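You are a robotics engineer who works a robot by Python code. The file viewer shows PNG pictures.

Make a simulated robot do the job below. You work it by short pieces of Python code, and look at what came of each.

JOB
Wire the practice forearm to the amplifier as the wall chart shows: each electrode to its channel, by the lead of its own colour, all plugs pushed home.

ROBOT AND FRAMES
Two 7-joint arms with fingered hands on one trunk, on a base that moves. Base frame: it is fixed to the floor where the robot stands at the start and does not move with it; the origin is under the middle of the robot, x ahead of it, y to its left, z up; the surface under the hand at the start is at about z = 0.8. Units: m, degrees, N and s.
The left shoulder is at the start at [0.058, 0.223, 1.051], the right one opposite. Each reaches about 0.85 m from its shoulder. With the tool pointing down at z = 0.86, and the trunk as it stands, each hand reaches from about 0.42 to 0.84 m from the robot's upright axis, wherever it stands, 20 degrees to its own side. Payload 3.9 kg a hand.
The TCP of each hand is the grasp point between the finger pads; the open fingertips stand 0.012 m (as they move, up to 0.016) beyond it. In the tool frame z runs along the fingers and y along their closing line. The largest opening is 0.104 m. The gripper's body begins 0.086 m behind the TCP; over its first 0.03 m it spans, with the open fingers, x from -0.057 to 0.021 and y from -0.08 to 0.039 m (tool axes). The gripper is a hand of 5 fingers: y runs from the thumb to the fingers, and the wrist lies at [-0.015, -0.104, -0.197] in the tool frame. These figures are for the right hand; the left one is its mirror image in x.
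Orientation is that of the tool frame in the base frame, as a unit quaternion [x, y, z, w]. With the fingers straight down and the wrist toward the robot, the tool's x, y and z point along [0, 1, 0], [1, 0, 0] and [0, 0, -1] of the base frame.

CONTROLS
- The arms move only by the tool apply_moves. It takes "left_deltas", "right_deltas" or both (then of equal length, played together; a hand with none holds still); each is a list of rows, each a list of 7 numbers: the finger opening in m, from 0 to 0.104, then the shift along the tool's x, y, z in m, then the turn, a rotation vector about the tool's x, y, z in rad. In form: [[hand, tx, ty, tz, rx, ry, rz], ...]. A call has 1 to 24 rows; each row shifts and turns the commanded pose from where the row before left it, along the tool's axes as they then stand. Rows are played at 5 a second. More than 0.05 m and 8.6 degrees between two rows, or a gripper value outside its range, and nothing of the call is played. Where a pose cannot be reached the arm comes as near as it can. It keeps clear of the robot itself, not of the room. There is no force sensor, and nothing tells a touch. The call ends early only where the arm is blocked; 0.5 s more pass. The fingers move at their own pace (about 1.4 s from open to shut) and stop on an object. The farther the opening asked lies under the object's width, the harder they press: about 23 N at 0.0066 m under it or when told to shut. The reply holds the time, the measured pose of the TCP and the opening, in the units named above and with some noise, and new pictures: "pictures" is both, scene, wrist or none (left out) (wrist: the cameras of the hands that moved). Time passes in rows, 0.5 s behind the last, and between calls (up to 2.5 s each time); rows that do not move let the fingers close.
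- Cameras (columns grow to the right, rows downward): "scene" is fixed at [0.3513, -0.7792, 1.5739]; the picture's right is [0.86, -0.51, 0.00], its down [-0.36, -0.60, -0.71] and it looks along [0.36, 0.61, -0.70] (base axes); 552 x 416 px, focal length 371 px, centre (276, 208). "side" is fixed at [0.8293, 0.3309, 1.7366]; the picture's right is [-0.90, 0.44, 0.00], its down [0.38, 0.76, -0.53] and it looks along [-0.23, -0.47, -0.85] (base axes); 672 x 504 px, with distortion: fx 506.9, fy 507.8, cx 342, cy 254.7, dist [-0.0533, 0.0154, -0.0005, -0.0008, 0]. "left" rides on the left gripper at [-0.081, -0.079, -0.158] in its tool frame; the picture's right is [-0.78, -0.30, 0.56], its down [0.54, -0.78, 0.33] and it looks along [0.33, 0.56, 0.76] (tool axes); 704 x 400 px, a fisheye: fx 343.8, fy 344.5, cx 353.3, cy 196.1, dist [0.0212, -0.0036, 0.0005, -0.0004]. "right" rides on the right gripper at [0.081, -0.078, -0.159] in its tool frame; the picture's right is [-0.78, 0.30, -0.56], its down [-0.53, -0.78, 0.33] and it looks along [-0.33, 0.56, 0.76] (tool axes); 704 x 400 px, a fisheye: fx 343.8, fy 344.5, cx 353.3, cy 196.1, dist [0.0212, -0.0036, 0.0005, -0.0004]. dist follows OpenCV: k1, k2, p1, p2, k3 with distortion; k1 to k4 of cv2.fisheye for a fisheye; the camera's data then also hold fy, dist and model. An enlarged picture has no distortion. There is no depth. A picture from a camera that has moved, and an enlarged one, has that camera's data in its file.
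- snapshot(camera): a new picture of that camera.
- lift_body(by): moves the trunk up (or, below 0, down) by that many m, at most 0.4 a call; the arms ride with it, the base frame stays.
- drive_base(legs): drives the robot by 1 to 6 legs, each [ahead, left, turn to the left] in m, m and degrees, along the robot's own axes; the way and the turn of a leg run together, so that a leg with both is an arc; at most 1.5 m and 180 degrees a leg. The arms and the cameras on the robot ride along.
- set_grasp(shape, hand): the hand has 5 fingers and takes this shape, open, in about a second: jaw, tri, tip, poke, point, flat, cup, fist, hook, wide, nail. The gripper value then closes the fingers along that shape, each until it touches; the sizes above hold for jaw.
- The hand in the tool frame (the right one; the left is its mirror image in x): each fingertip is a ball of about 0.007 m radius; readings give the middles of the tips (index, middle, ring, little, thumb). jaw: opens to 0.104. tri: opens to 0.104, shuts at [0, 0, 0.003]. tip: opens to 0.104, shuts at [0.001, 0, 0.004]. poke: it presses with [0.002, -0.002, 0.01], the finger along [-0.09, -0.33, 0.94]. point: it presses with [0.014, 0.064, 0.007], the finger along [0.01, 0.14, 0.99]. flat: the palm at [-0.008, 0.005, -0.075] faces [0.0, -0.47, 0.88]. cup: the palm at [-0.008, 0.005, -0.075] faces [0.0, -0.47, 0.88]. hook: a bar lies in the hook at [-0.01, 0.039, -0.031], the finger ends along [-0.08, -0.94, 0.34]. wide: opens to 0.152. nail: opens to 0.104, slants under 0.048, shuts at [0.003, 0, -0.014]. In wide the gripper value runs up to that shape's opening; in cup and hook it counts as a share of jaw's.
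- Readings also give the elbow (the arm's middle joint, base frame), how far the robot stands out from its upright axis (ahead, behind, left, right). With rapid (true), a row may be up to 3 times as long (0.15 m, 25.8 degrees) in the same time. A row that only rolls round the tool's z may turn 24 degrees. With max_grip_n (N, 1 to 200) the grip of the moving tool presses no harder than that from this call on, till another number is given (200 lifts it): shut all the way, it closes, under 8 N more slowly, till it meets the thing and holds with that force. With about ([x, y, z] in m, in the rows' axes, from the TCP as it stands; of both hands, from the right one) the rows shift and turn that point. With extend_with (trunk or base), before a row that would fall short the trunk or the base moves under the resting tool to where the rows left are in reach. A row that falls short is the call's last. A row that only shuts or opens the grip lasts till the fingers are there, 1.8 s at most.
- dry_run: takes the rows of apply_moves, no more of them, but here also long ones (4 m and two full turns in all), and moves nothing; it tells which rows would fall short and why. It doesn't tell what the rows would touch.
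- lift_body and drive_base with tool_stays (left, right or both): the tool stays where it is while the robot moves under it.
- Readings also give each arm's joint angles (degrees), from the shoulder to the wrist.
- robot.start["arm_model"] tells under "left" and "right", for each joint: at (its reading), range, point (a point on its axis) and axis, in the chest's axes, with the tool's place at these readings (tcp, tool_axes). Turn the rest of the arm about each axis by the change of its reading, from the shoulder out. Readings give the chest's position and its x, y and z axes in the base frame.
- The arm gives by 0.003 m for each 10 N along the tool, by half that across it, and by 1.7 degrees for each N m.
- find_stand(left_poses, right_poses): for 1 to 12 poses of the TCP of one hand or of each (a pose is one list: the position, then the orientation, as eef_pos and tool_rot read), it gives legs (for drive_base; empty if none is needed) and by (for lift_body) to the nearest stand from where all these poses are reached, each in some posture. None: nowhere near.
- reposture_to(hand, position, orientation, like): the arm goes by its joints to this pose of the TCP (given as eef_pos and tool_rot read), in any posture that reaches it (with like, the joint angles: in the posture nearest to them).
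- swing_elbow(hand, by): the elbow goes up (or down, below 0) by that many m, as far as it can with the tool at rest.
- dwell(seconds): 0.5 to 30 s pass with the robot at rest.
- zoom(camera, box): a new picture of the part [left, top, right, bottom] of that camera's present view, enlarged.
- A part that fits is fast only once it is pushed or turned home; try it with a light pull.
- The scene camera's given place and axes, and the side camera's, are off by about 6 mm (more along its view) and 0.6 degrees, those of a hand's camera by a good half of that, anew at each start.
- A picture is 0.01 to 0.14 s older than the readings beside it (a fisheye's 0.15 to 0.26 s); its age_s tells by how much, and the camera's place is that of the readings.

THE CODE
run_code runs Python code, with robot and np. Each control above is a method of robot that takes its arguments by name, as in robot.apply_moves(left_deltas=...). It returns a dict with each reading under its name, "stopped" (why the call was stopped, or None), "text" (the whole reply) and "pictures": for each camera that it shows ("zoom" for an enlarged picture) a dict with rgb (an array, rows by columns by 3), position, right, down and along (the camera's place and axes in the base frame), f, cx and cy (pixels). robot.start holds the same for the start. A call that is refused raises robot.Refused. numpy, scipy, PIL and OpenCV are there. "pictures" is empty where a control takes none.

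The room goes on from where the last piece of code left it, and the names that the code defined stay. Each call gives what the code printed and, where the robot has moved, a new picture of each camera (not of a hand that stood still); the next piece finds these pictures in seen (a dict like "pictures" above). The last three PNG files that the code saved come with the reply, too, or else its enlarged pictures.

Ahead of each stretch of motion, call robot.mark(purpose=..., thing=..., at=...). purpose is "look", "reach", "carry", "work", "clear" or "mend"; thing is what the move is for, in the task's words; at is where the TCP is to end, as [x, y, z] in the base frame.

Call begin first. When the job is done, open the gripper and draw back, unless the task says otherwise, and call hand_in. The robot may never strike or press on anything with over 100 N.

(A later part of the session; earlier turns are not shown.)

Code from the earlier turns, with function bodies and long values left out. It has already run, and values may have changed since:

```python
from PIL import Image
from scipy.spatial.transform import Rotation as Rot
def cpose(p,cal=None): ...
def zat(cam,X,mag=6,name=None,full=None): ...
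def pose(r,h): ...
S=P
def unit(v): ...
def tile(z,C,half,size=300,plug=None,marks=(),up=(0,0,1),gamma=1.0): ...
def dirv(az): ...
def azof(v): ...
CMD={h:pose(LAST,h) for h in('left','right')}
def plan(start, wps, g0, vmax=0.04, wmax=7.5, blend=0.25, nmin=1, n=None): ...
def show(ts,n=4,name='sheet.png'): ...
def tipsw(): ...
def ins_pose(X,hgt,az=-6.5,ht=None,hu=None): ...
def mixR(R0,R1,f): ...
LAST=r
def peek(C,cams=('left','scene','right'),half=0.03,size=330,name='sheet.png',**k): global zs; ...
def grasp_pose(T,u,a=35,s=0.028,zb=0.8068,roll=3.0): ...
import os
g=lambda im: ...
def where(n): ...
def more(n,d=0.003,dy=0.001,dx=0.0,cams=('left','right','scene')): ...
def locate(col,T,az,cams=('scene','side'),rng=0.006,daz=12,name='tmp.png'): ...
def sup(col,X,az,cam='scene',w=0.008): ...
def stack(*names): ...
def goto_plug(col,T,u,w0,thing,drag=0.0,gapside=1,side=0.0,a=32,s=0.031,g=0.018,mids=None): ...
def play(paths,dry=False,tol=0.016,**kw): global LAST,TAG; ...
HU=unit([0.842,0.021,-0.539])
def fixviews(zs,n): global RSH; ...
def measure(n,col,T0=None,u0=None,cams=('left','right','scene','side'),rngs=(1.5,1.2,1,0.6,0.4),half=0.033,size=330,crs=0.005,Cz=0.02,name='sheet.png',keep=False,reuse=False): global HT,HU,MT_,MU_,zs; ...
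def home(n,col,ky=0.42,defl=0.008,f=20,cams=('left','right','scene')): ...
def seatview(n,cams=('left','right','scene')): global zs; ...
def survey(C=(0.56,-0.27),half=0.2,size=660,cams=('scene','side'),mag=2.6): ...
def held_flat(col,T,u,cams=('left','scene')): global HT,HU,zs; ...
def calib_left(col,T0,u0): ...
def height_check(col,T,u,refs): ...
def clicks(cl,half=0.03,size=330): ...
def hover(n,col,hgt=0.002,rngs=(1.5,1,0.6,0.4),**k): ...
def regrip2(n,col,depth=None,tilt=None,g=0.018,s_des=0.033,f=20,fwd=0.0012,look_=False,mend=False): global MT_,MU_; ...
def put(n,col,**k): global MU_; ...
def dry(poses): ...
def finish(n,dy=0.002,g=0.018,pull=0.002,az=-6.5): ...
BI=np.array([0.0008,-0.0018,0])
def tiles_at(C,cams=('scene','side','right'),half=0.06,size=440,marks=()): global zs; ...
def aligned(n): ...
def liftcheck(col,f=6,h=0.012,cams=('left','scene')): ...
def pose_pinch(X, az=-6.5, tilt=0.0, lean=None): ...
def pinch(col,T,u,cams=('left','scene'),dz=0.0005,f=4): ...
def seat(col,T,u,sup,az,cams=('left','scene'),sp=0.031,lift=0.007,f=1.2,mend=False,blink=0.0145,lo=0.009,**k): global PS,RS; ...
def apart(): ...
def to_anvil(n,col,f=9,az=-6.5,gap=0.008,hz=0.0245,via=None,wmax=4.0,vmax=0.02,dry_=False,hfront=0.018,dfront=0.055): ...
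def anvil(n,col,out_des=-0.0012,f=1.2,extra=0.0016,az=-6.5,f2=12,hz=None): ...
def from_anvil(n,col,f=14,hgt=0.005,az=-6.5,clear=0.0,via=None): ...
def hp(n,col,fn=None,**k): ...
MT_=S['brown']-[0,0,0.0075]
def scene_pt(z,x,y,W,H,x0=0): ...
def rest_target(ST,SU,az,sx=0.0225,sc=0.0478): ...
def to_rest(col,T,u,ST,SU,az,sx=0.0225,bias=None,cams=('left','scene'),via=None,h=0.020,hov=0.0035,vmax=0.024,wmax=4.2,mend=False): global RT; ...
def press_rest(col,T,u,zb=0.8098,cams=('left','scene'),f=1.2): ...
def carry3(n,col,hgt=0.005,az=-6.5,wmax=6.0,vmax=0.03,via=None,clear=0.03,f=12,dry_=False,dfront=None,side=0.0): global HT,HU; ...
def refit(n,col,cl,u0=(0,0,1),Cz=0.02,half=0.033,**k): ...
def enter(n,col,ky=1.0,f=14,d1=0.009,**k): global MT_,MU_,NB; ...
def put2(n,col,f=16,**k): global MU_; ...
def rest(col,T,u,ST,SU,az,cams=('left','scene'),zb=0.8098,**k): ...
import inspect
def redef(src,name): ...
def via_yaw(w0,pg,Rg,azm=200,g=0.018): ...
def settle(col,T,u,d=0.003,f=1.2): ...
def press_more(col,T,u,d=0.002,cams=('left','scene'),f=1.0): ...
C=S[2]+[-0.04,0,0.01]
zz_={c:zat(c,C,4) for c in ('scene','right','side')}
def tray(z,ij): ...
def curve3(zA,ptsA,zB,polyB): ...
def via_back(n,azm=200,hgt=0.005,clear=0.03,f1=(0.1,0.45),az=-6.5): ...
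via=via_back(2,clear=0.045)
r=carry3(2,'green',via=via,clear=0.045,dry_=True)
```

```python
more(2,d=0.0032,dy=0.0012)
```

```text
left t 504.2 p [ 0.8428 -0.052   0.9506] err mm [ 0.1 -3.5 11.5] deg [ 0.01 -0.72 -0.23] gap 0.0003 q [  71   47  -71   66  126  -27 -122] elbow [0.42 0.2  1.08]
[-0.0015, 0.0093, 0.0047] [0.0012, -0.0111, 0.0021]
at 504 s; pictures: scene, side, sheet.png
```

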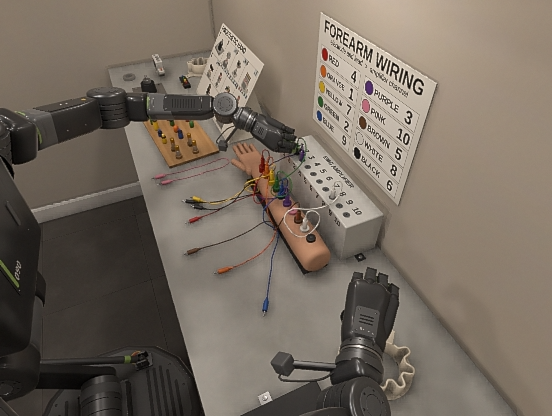

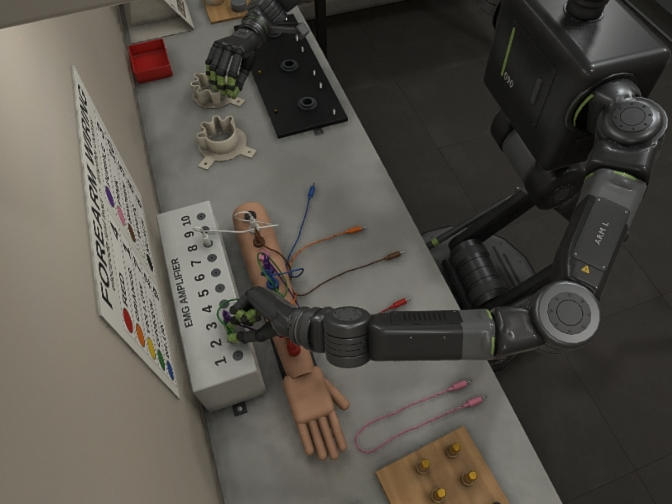

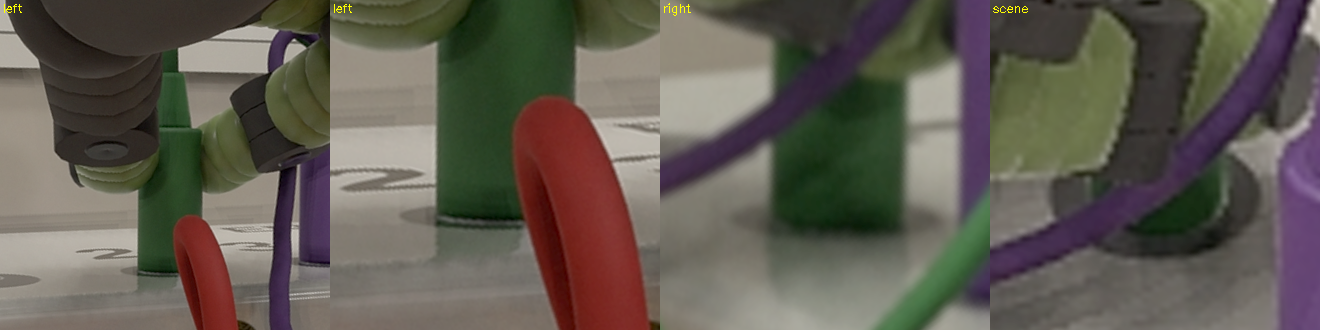

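```python
survey(C=(0.59,0.07),half=0.19)
a=np.array(Image.open('sheet.png'))
C=np.array([0.68,-0.02,0.84])
show([tile(zat(c,C,5),C,0.085,440,gamma=0.7) for c in ('scene','right','left')],3,'tmp.png'); stack('sheet.png','tmp.png')
```

```text
at 504 s; pictures: sheet.png
```

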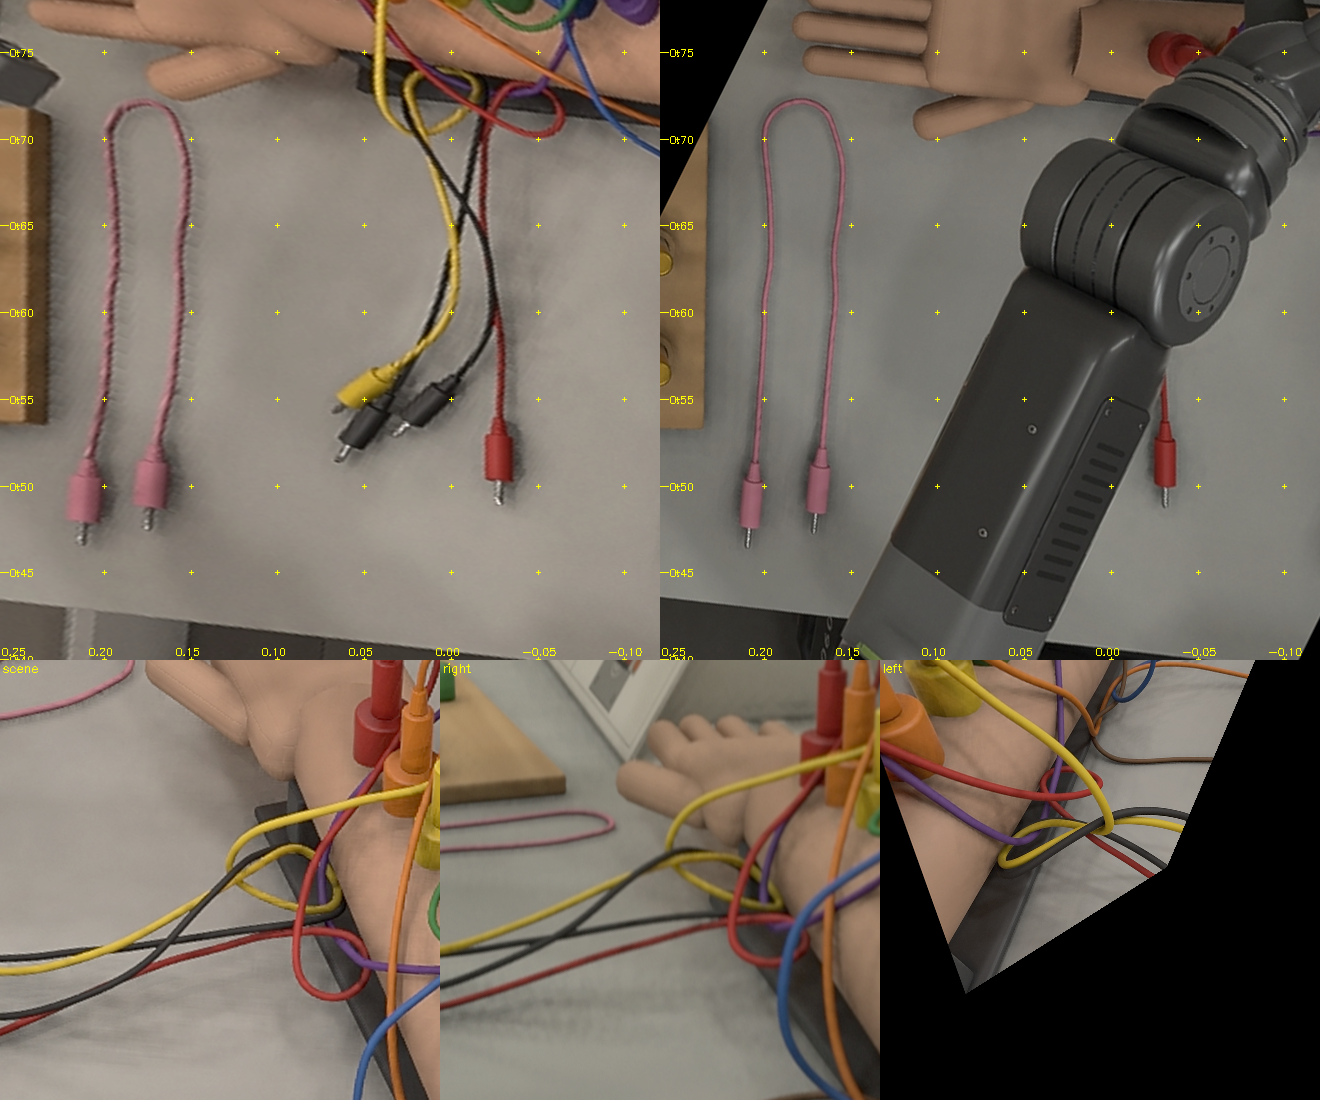

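```python
C=np.array([0.54,0.035,0.805])
show([tile(zat(c,C,6),C,0.055,660,gamma=0.65) for c in ('scene','right')],2)
```

```text
at 504 s; pictures: sheet.png
```

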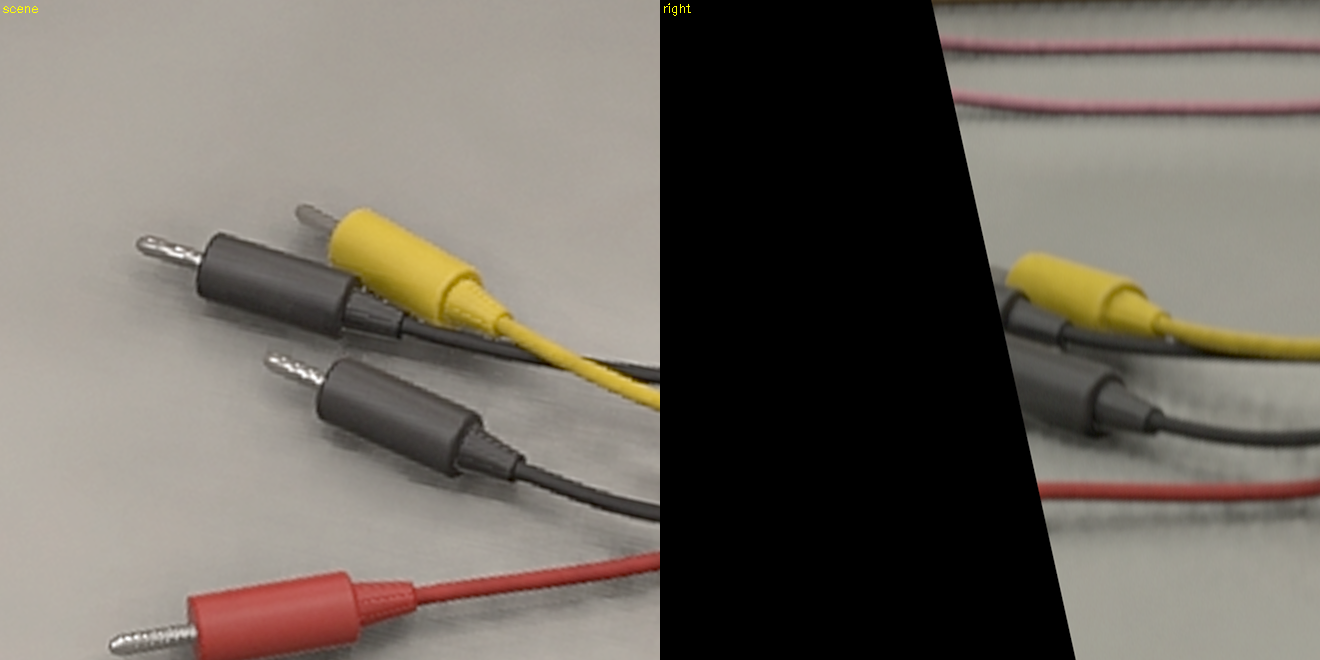

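```python
T,u=locate('black',(0.529,0.034),137,cams=('scene',),rng=0.005)
K1T,K1U=locate('black',(0.515,0.066),147,cams=('scene',),rng=0.005,name='tmp3.png')
ST,SU=locate('red',(0.49,-0.03),180,name='tmp2.png')
ims=[np.array(Image.open(f))[:330] for f in ('tmp.png','tmp3.png','tmp2.png')]
Image.fromarray(np.hstack([ims[0][:,:330],ims[1][:,:330],ims[2][:,:660]])).save('sheet.png')
for s in (0.026,0.030,0.034):
    c=T+u*s; d=c-K1T; print(s,'along K1 %.1f lateral %.1f'%(d@K1U*1000,np.linalg.norm(d-K1U*(d@K1U))*1000))
pg,Rg=grasp_pose(T-BI,u,a=32,s=0.031); print(pg,Rg[:,1])
for f in ('tmp.png','tmp3.png','tmp2.png'): os.remove(f)
```

```text
lying black tip [0.5277 0.0307 0.8054] az 133.3 score 0.64 [[23, 4, 10, 2]] [0.0]
lying black tip [0.513  0.0631 0.8054] az 142.1 score 0.66 [[24, 7, 9, 5]] [0.0]
lying red tip [ 0.4883 -0.03    0.8053] az 179.9 score 1.76 [[12, 9, 1, 4], [12, 4, 8, 4]] [0.1, 0.1]
0.026 along K1 57.1 lateral 20.5
0.03 along K1 61.1 lateral 21.1
0.034 along K1 65.0 lateral 21.7
[0.549  0.0073 0.8099] [-0.7264 -0.6852 -0.0523]
at 504 s; pictures: sheet.png
```

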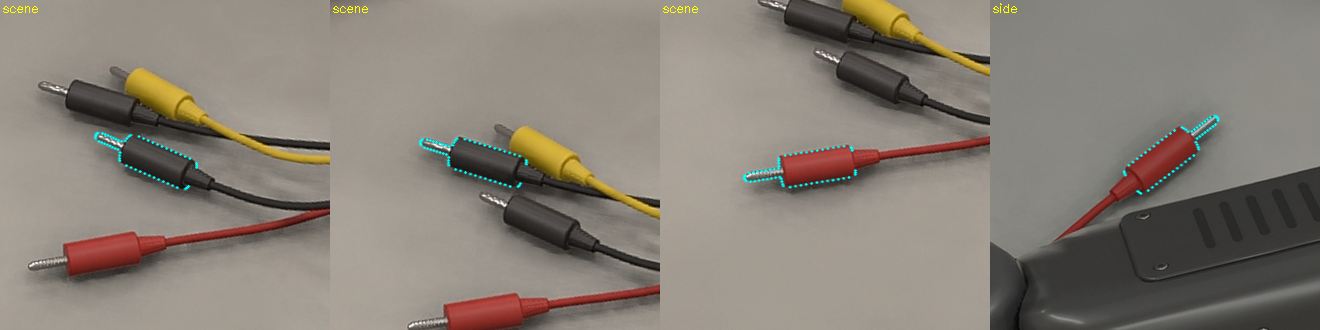

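```python
p0,R0=CMD['left']; pm,_=pose(LAST,'left'); w0=(pm-dirv(-6.5)*0.035+[0,0,0.018],R0,0.018)
mids=[((0.70,-0.03,1.0),0.22),((0.58,0.0,0.925),0.7)]
path=plan(CMD['left'],[w0]+[(np.array(m),mixR(R0,Rg,k),0.018) for m,k in mids]+[(pg+[0,0,0.044],Rg,0.018),(pg,Rg,0.018)],0.018,vmax=0.04,wmax=7.3,blend=0.5)
r=play({'left':path},dry=True)
if r['text'].startswith('every row'):
    w0=finish(2)
    Tg,ug=goto_plug('black',T-BI,u,w0,'plug of the black lead',side=0.0015,s=0.031,mids=mids)
    T,u=Tg+BI,ug; print(LAST['left_fingertips'][0],LAST['left_fingertips'][4])
    peek(T+u*0.028,cams=('left','scene','side'),half=0.035)
```

```text
DRY 17 every row is in reach
left fingertips at the last pose, as now bent (base frame): [[0.541, 0.004, 0.808], [0.576, -0.02, 0.857], [0.59, -0.031, 0.855], [0.599, -0.04, 0.853], [0.558, 0.015, 0.81]]
left t 505.9 p [ 0.8422 -0.0505  0.9556] err mm [-0.5 -0.   5.6] deg [ 0.49 -0.33 -0.12] gap 0.021 q [  74   48  -74   67  126  -27 -120] elbow [0.42 0.2  1.09]
left t 510.7 p [0.548  0.0065 0.8127] err mm [0.  0.2 3.4] deg [ 0.18 -0.16 -0.18] gap 0.0169 q [  83   33 -108   59  124 -100  -94] elbow [0.46 0.13 1.1 ]
21 tips z [0.8089 0.8108] mid - plug [-1.1 -1.7  4.4]
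[-0.0004, 0.0162, 0.0037] [0.0001, -0.0169, 0.0033]
at 511 s; pictures: scene, left, side, sheet.png
```

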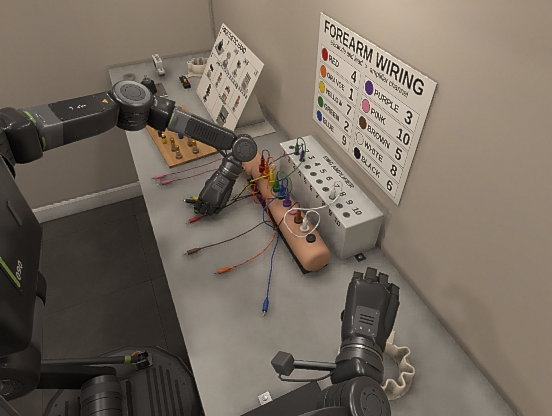

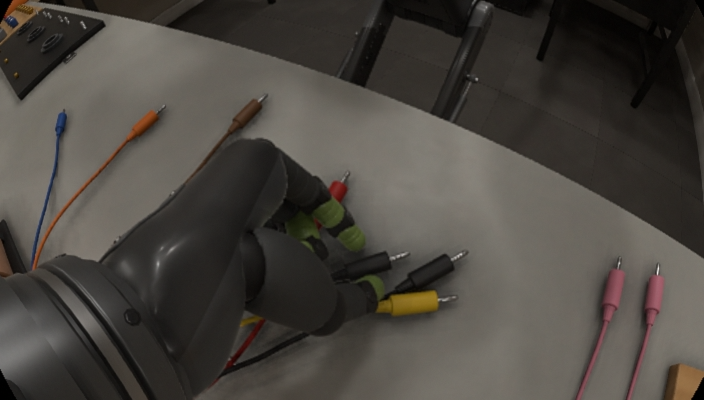

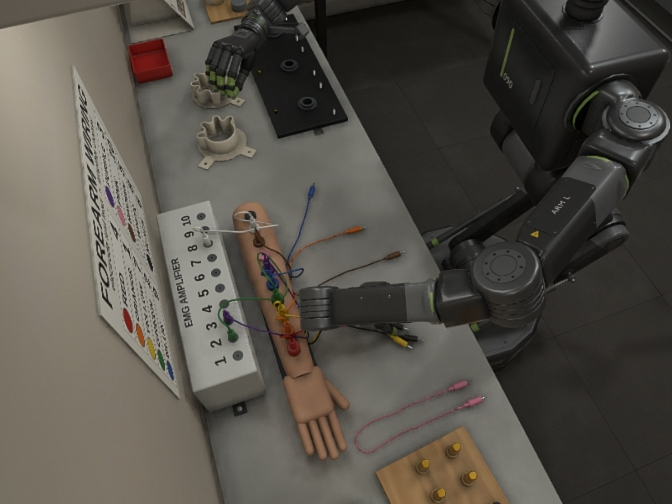

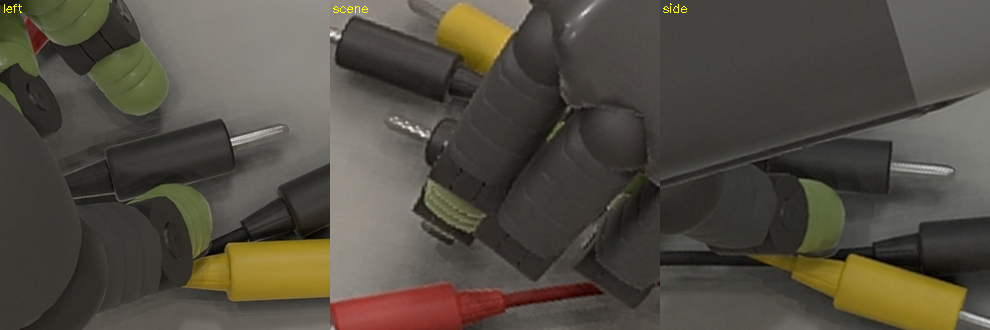

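```python
def pinch2(col,T,u,dz=0.002,cams=('left','scene'),f=4):
    p0,R0=CMD['left']; p=p0+[0,0.0003,-dz]
    play({'left':[(p,R0,0.015),(p,R0,0.009),(p,R0,0.0),(p,R0,0.0)]},max_grip_n=f)
    print(LAST['left_fingertips'][0],LAST['left_fingertips'][4])
    return held_flat(col,T,u,cams)
T,u=pinch2('black',T,u,cams=('left','scene','side'))
```

```text
left t 511.9 p [0.5487 0.0059 0.8112] err mm [ 0.7 -0.7  3.9] deg [ 0.18 -0.16 -0.18] gap 0.0146 q [  83   33 -108   58  124 -100  -94] elbow [0.46 0.13 1.1 ]
[-0.0009, 0.0096, 0.0027] [0.0001, -0.0126, 0.0019]
[[13, 13, 9, 5], [2, 7, 7, 2], [9, 7, 8, 4]] T [0.5268 0.0306 0.8052] az 133.0 pinch at 30.3 off [ 1.8 -0.   2.8] apart 22.2 z [0.8088 0.8102]
at 512 s; pictures: scene, side, sheet.png
```

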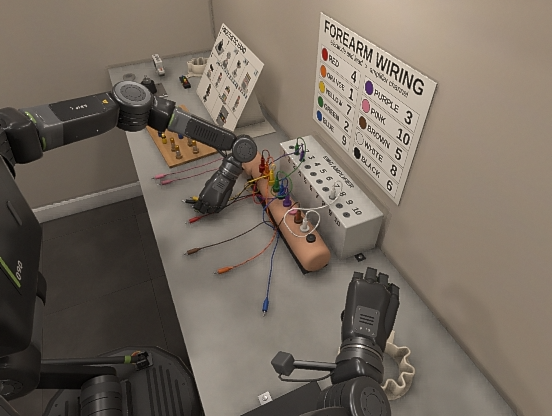

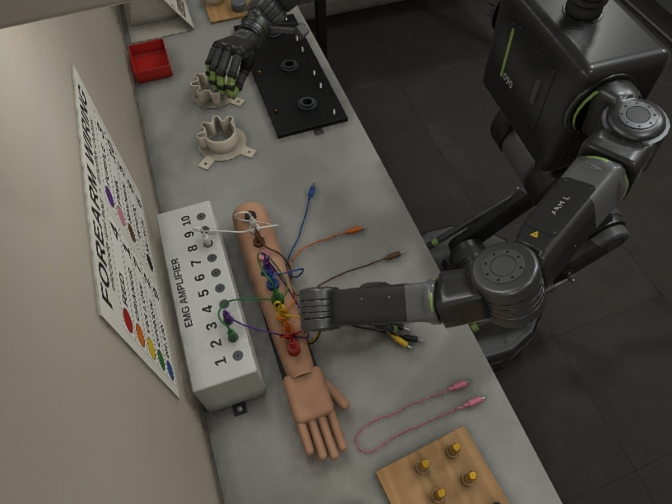

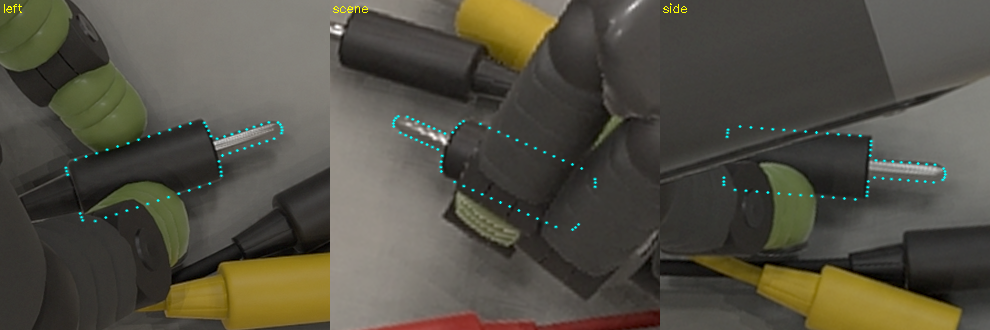

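```python
T,u=to_rest('black',T,u,ST,SU,114,h=0.02,vmax=0.014,wmax=3.8,f=5,bias=(0.0005,0.0,0.002),cams=('left','scene','side'))
print(LAST['left_fingertips'][0],LAST['left_fingertips'][4])
```

```text
left t 514.5 p [ 0.5032 -0.0156  0.8189] err mm [ 0.5 -0.8  1.3] deg [ 0.11 -0.27 -0.04] gap 0.0118 q [  86   43 -107   87  117  -91  -99] elbow [0.44 0.18 1.12]
[[16, 8, 11, 0], [2, 0, 0, 0], [16, 5, 8, 1]] voff [0.5, 0.0, 0.0]
in hand [-23.1   0.6  23.3] [ 0.841 -0.041 -0.539] lean 32.7 pinch at 30.5 off [3.  0.8 4.6] tips apart 22.2
relief off target [ 0.7 -0.4  2.9] pitch 15.6 az 116.5
[-0.0009, 0.0096, 0.0027] [0.0001, -0.0126, 0.0019]
at 514 s; pictures: scene, left, side, sheet.png
```

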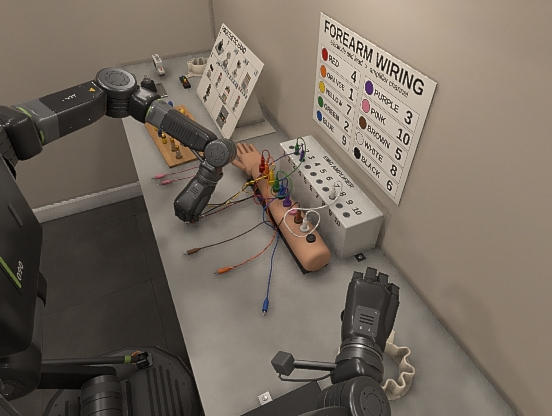

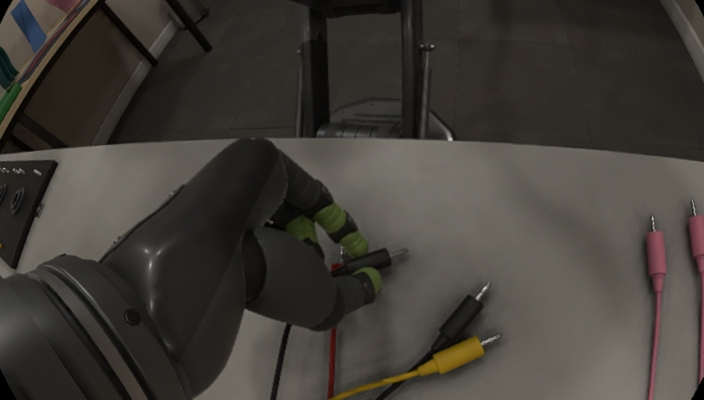

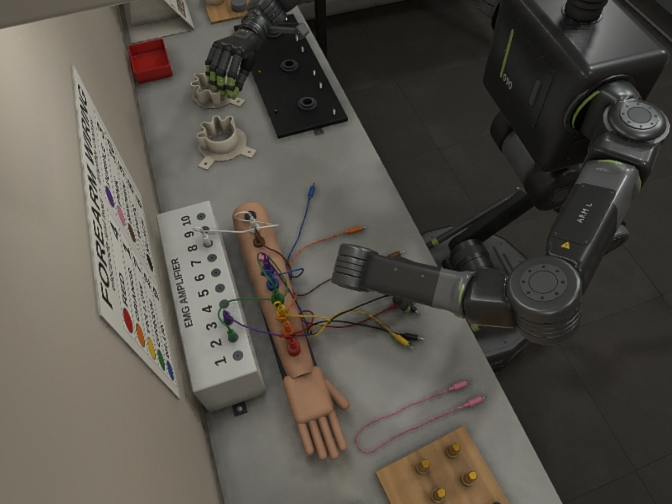

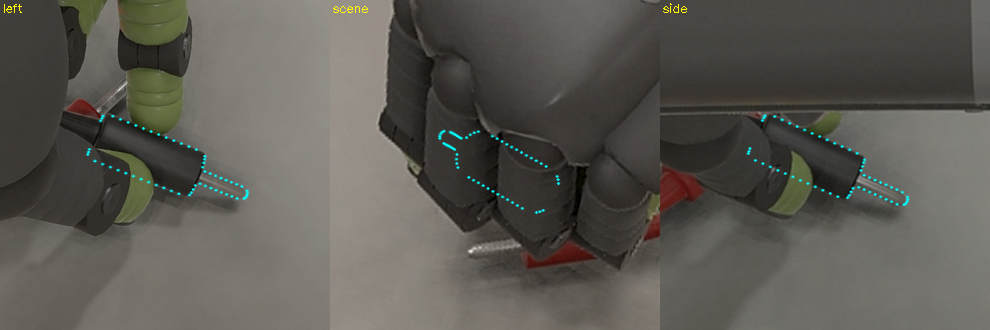

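```python
T,u=press_rest('black',T,u,zb=0.8085,cams=('left','side'))
```

```text
down 9.2
left t 515.8 p [ 0.5028 -0.0149  0.8123] err mm [ 0.6 -0.3  4. ] deg [ 0.2  -0.32 -0.14] gap 0.0094 q [  85   43 -107   86  116  -90 -100] elbow [0.44 0.18 1.12]
[-0.0012, 0.011, 0.0037] [0.0, -0.0144, 0.0033] z [0.8085 0.81  ]
[[15, 1, 11, 5], [10, 0, 11, 5]] voff [1.3, 0.0]
in hand [-25.2   2.8  18.5] [ 0.9   -0.122 -0.418] lean 24.9 pinch at 29.0 off [1.5 1.  2.9] tips apart 25.4
pitch 7.9, heights [3.7, 5.9, 8.1]
at 516 s; pictures: scene, left, side, sheet.png
```

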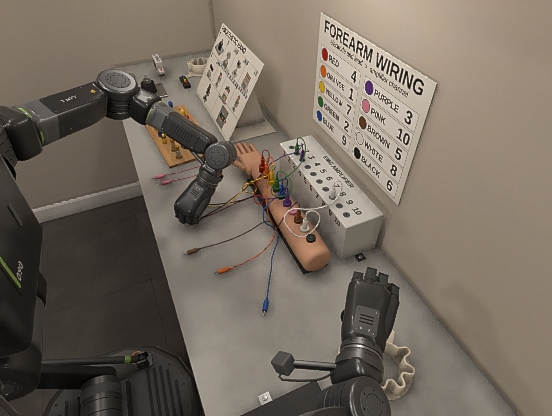

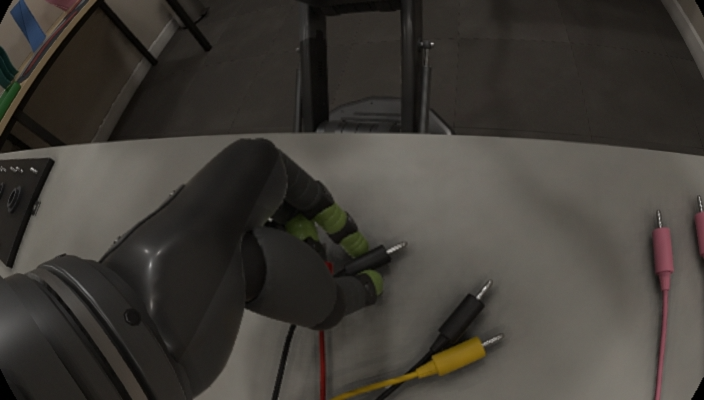

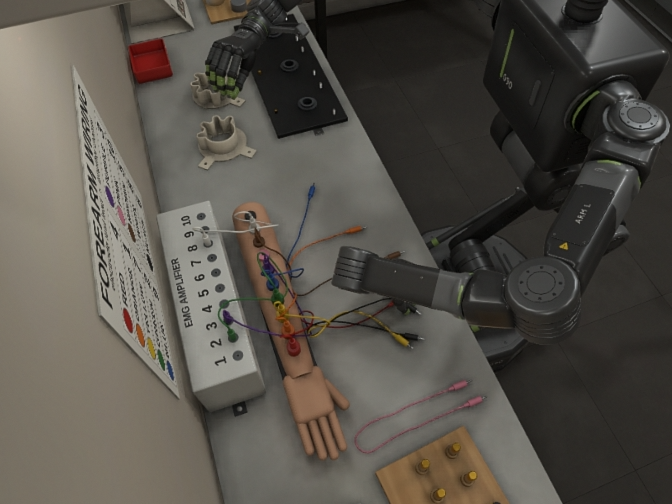

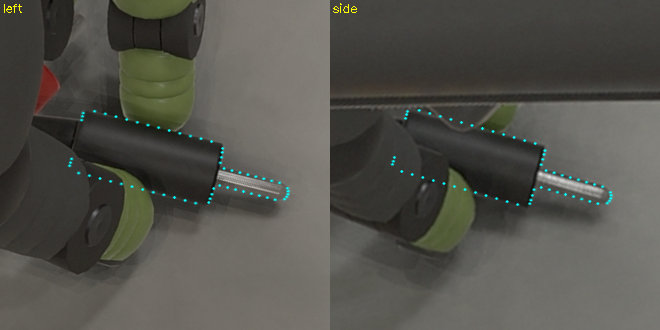

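```python
C=T+u*0.04
show([tile(zat(c,C,6 if c!='left' else 3.2),C,0.04,440,gamma=0.6,plug=[(T,u),(ST,SU)]) for c in ('left','scene','side')],3)
```

```text
at 516 s; pictures: sheet.png
```

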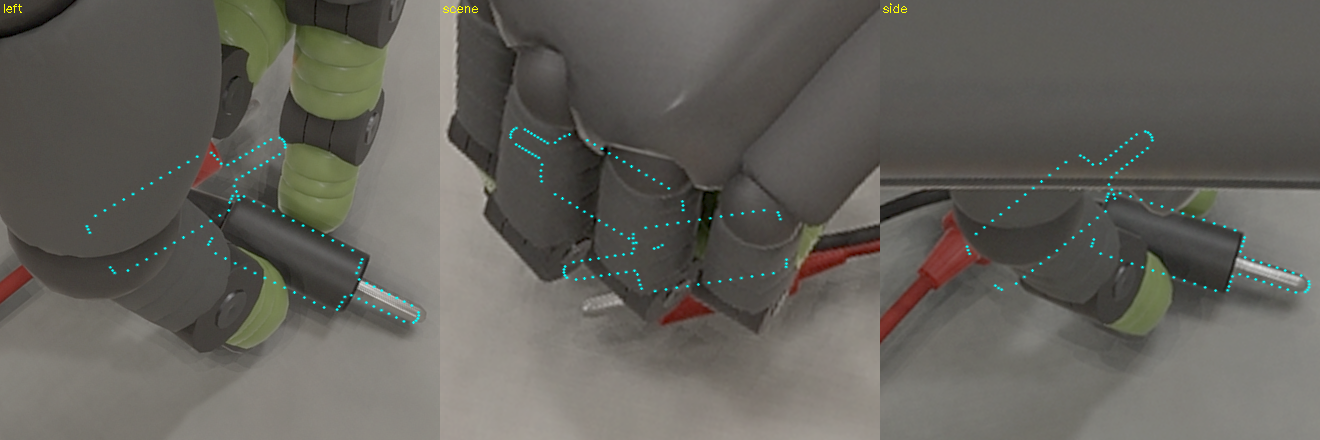

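```python
T,u=liftcheck('black',f=10,h=0.016,cams=('left','side'))
```

```text
left t 517.3 p [ 0.5018 -0.0149  0.8267] err mm [-0.4 -0.3  2.4] deg [ 0.2  -0.32 -0.14] gap 0.0077 q [  86   43 -106   87  117  -92  -99] elbow [0.44 0.18 1.12]
[-0.0003, 0.01, 0.0046] [0.0001, -0.0124, 0.0028]
[[17, 2, 11, 5], [16, 2, 10, 5]] voff [0.8, 0.0]
in hand [-25.1   1.1  19.1] [ 0.895 -0.063 -0.442] lean 26.3 pinch at 29.3 off [1.2 0.4 2.4] tips apart 22.5
at 517 s; pictures: scene, left, side, sheet.png
```

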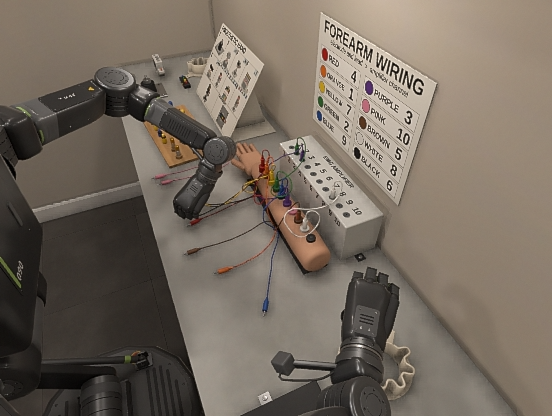

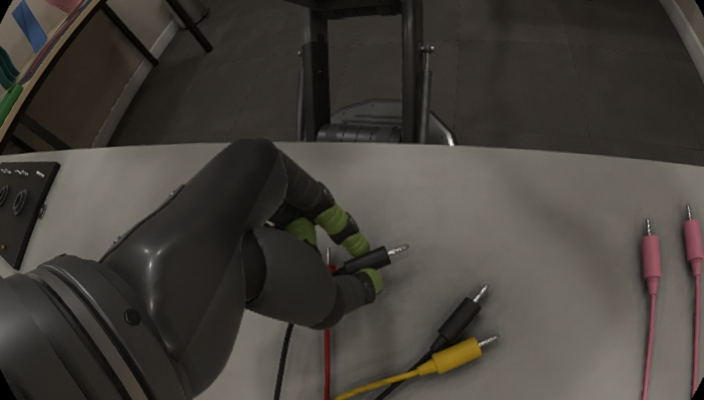

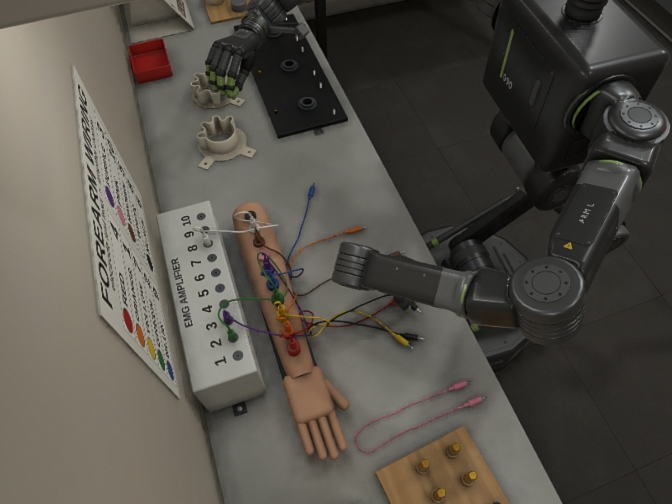

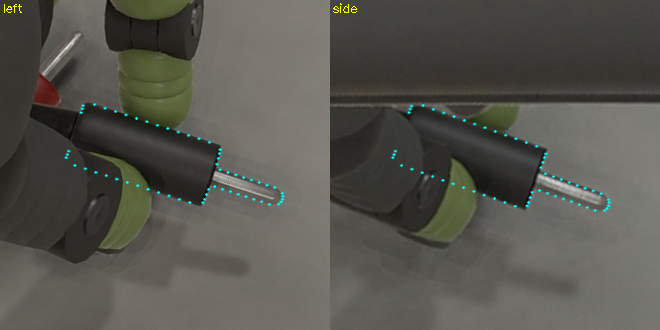

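```python
src=inspect.getsource(carry3).replace("side=0.0):","side=0.0,lifted=False,skew=0.05):").replace("hu=unit([HU[0],0.05,HU[2]])","hu=unit([HU[0],skew,HU[2]])").replace("pl=p0+[0,0,0.014];","pl=p0+[0,0,0 if lifted else 0.014];").replace("path=[(p0+[0,0,0.001],R0,0.0),(p0+[0,0,0.005],R0,0.0),(pl,R0,0.0)]+","path=([] if lifted else [(p0+[0,0,0.001],R0,0.0),(p0+[0,0,0.005],R0,0.0),(pl,R0,0.0)])+")
redef(src,'carry3')
kw=dict(lifted=True,skew=-0.03,clear=0.035,wmax=5.5,vmax=0.026,f=11)
r=carry3('black','black',dry_=True,**kw)
if r['text'].startswith('every row'): T,u=carry3('black','black',**kw)
```

```text
DRY 24 every row is in reach
left fingertips at the last pose, as now bent (base frame): [[0.716, -0.321, 0.926], [0.667, -0.304, 0.962], [0.668, -0.302, 0.979], [0.668, -0.302, 0.991], [0.718, -0.298, 0.928]]
left t 522.7 p [ 0.7131 -0.3122  0.9288] err mm [-0.8 -1.7  2.7] deg [ 0.35 -0.28  0.09] gap 0.006 q [ 73  27 -85  93  17 -34 -14] elbow [0.46 0.09 1.06]
24 [-0.0003, 0.01, 0.0046] [0.0003, -0.0115, 0.0029]
L [-1.1 -2.4  0.7] 0.35 0.34 NO | R [-0.1 -1.3 -2.2] 0.51 0.35 NO | 
inliers [[15, 16, 11, 4], [1, 11, 3, 0], [6, 11, 1, 3], [13, 4, 9, 0]] voff [0.69, 0.06, 0.04, 0.05]
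in hand lean 26.9 skew -7.2 pinch at 29.4 out 2.7 | TIP-HOLE mm [-1.86 -2.25  6.7 ] tilt deg [-0.3  5.2] tool-CMD [-1.9 -0.8  1.8]
at 523 s; pictures: scene, left, side, sheet.png
```

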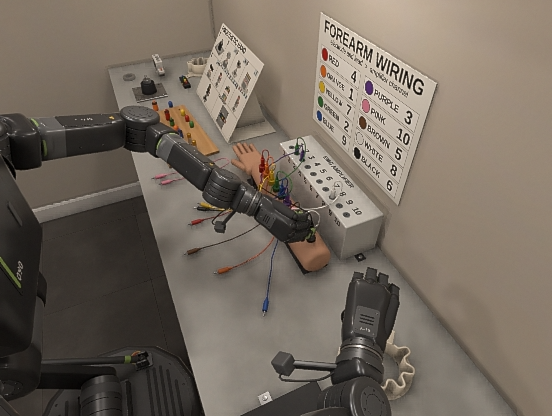

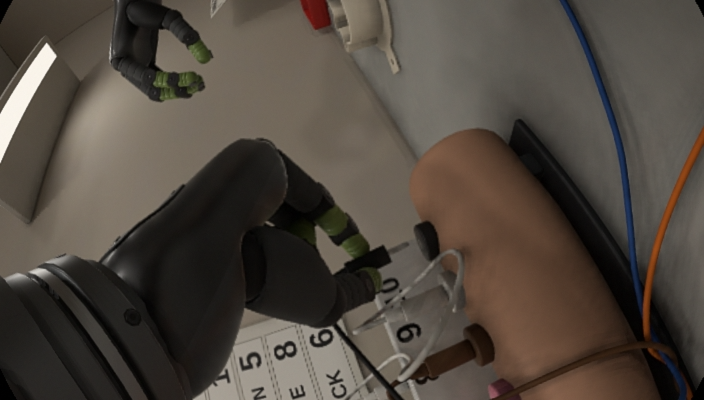

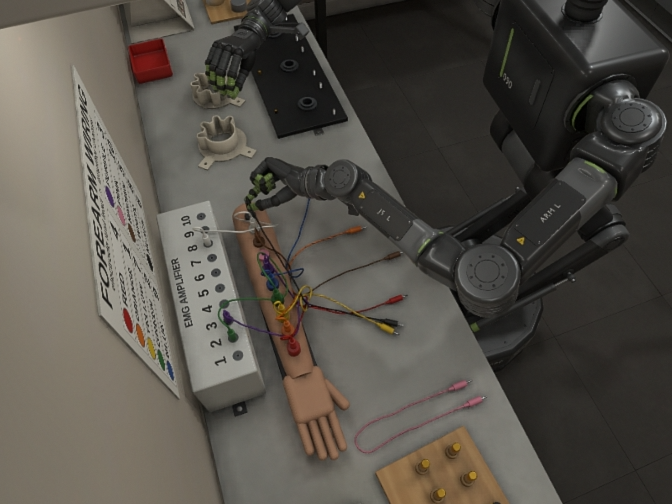

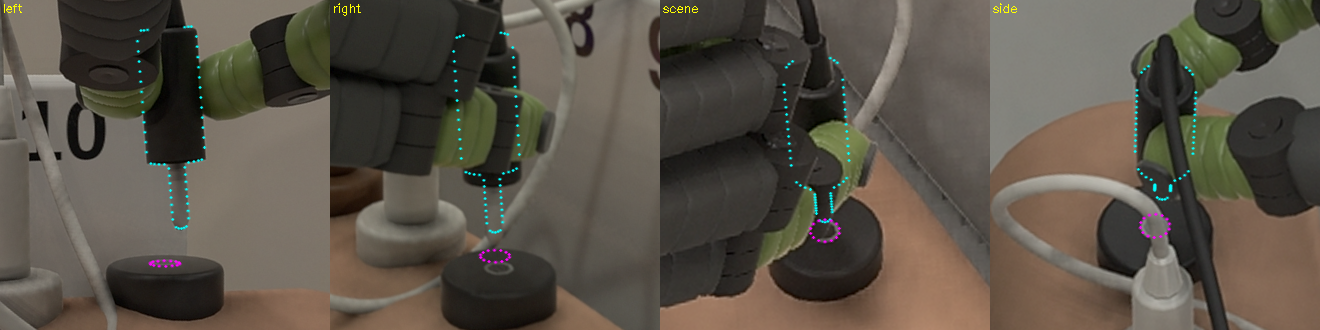

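```python
T,u=hover('black','black',hgt=0.0025); print(aligned('black'),LAST['left_fingertips'][0],LAST['left_fingertips'][4])
```

```text
left t 523.7 p [ 0.7154 -0.3107  0.9234] err mm [-0.5  0.2  1.3] deg [ 0.53 -0.3   0.16] gap 0.006 q [ 77  26 -90  91  22 -36 -16] elbow [0.47 0.09 1.08]
L [-0.7 -1.6  0.3] 0.34 0.33 NO | R [-0.1 -1.1 -2.1] 0.44 0.30  | 
inliers [[15, 16, 12, 5], [8, 13, 10, 5], [10, 3, 2, 0], [16, 5, 7, 0]] voff [0.43, 0.31, 0.04, 0.02]
in hand lean 26.0 skew -6.5 pinch at 29.4 out 2.3 | TIP-HOLE mm [0.22 2.08 2.16] tilt deg [ 0.9 -0.9] tool-CMD [-0.8  0.5  1.4]
False [-0.0003, 0.01, 0.0046] [0.0003, -0.0115, 0.0029]
at 524 s; pictures: scene, left, side, sheet.png
```

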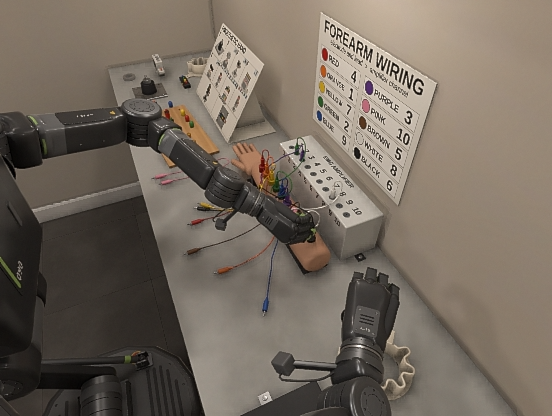

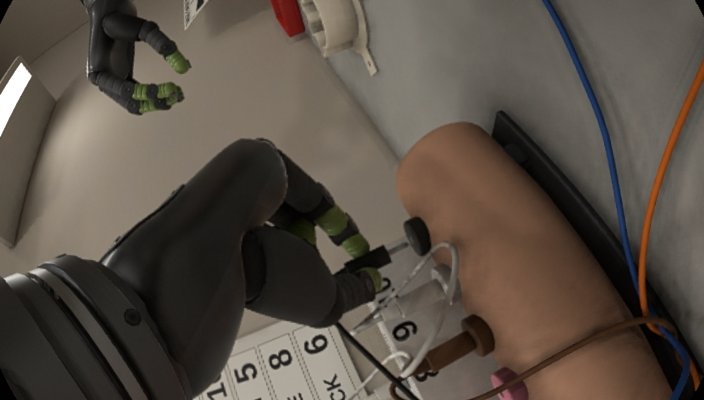

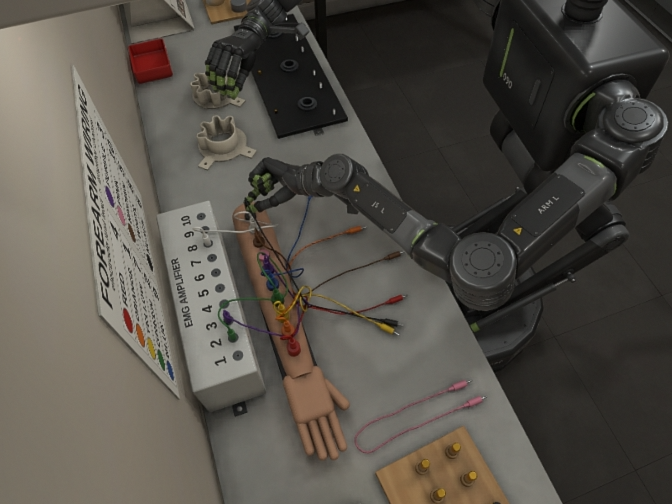

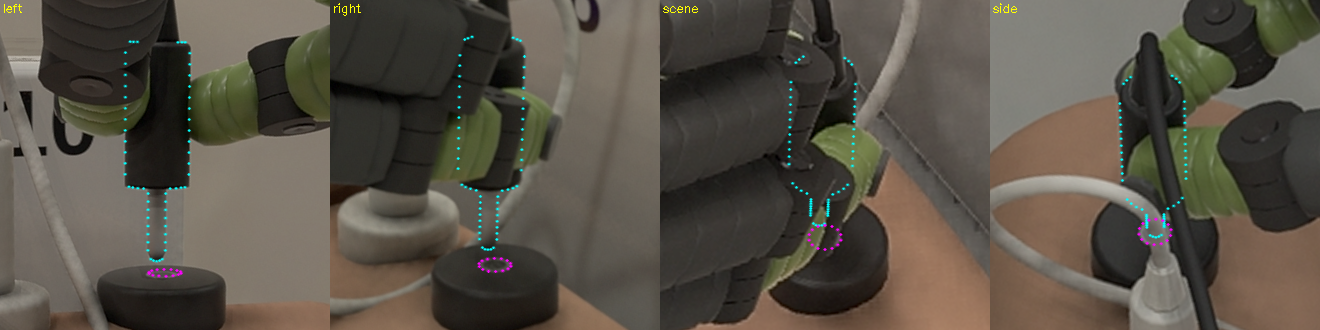

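```python
MT_=MT_-[0,0.0004,0]
put2('black','black',f=10,defl=0.0095)
```

```text
left t 525.8 p [ 0.715  -0.3128  0.9144] err mm [-0.4 -1.7  3.5] deg [ 0.22 -0.51 -0.01] gap 0.0072 q [ 75  26 -89  91  18 -36 -15] elbow [0.47 0.09 1.06]
[-0.0018  0.0087  0.0035] [ 0.0003 -0.0115  0.0029] apart 20.3
L [-1.9 -2.5 -3.1] 0.27 0.26 NO | R [ 0.7 -1.2 -1.1] 0.26 0.26 NO | 
inliers [[13, 11, 10, 0], [8, 8, 5, 2], [11, 3, 4, 1], [14, 1, 6, 2]] voff [1.02, 0.73, 0.02, 0.01]
in hand lean 27.7 skew -7.7 pinch at 28.5 out 4.2 | TIP-HOLE mm [ 0.02  0.1  -7.78] tilt deg [-1.4  1.3] tool-CMD [-3.5  0.7  1.5]
shift [1.8 3.4 2.3] unload [ 0.1 -1.9  3.1]
left t 529.4 p [ 0.717  -0.3105  0.9178] err mm [-0.3 -0.9  1.5] deg [ 0.24 -0.25  0.01] gap 0.0071 q [ 76  26 -89  91  19 -36 -16] elbow [0.46 0.09 1.07]
[-0.0006  0.0112  0.0038] [ 0.0006 -0.01    0.0026] apart 21.3
left t 530.9 p [ 0.7167 -0.3115  0.9089] err mm [-0.9 -5.4  8.6] deg [-0.08 -0.79 -0.21] gap 0.0063 q [ 74  26 -88  90  17 -34 -15] elbow [0.46 0.09 1.06]
D 16.0 [-0.0006, 0.0112, 0.0038] [0.0006, -0.0099, 0.002]
at 531 s; pictures: scene, left, side, sheet.png
```

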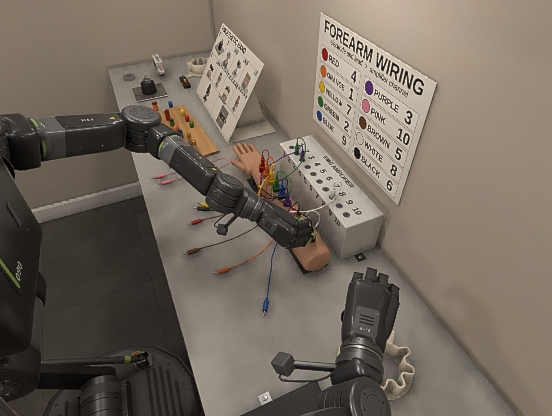

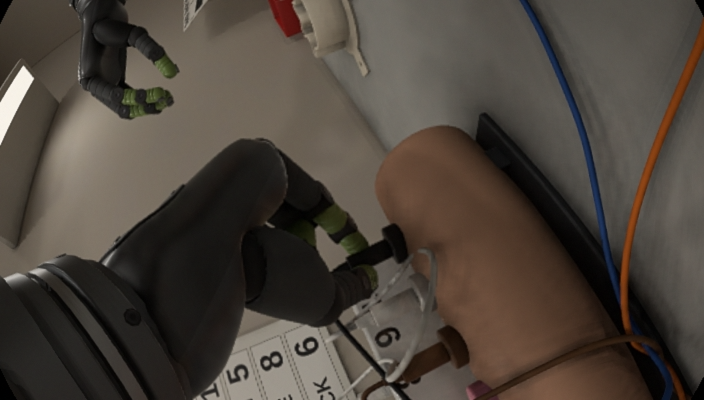

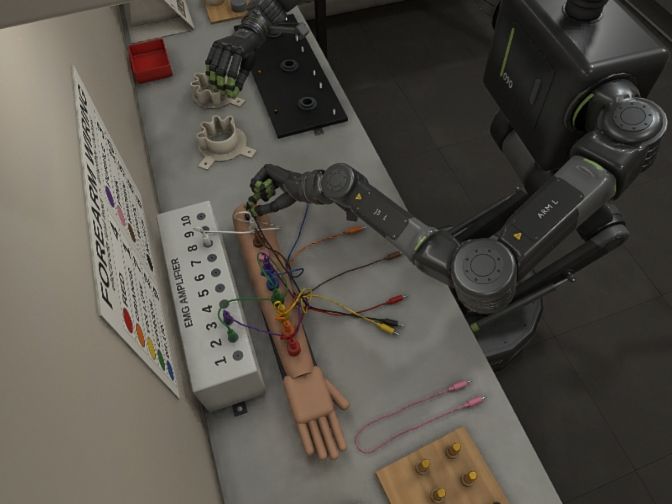

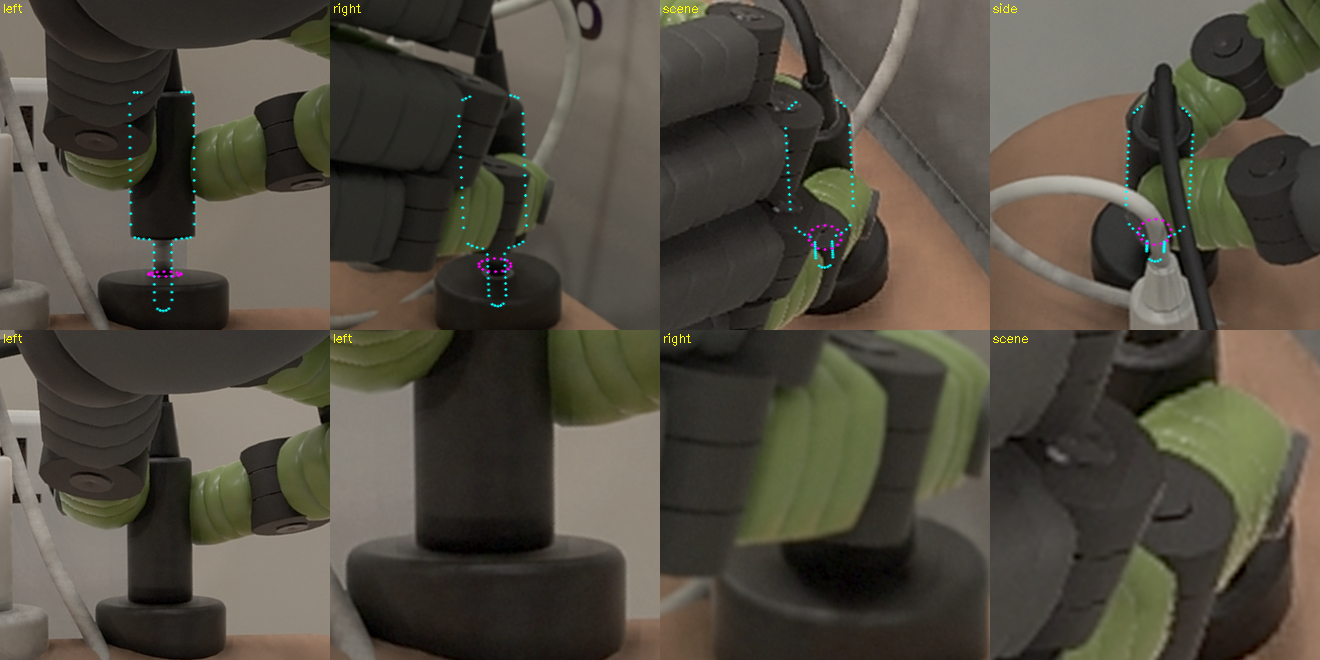

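```python
survey(C=(0.61,-0.04),half=0.15)
C=np.array([0.68,-0.09,0.85])
show([tile(zat(c,C,5),C,0.075,440,gamma=0.7) for c in ('scene','right','side')],3,'tmp.png'); stack('sheet.png','tmp.png')
```

```text
at 531 s; pictures: sheet.png
```

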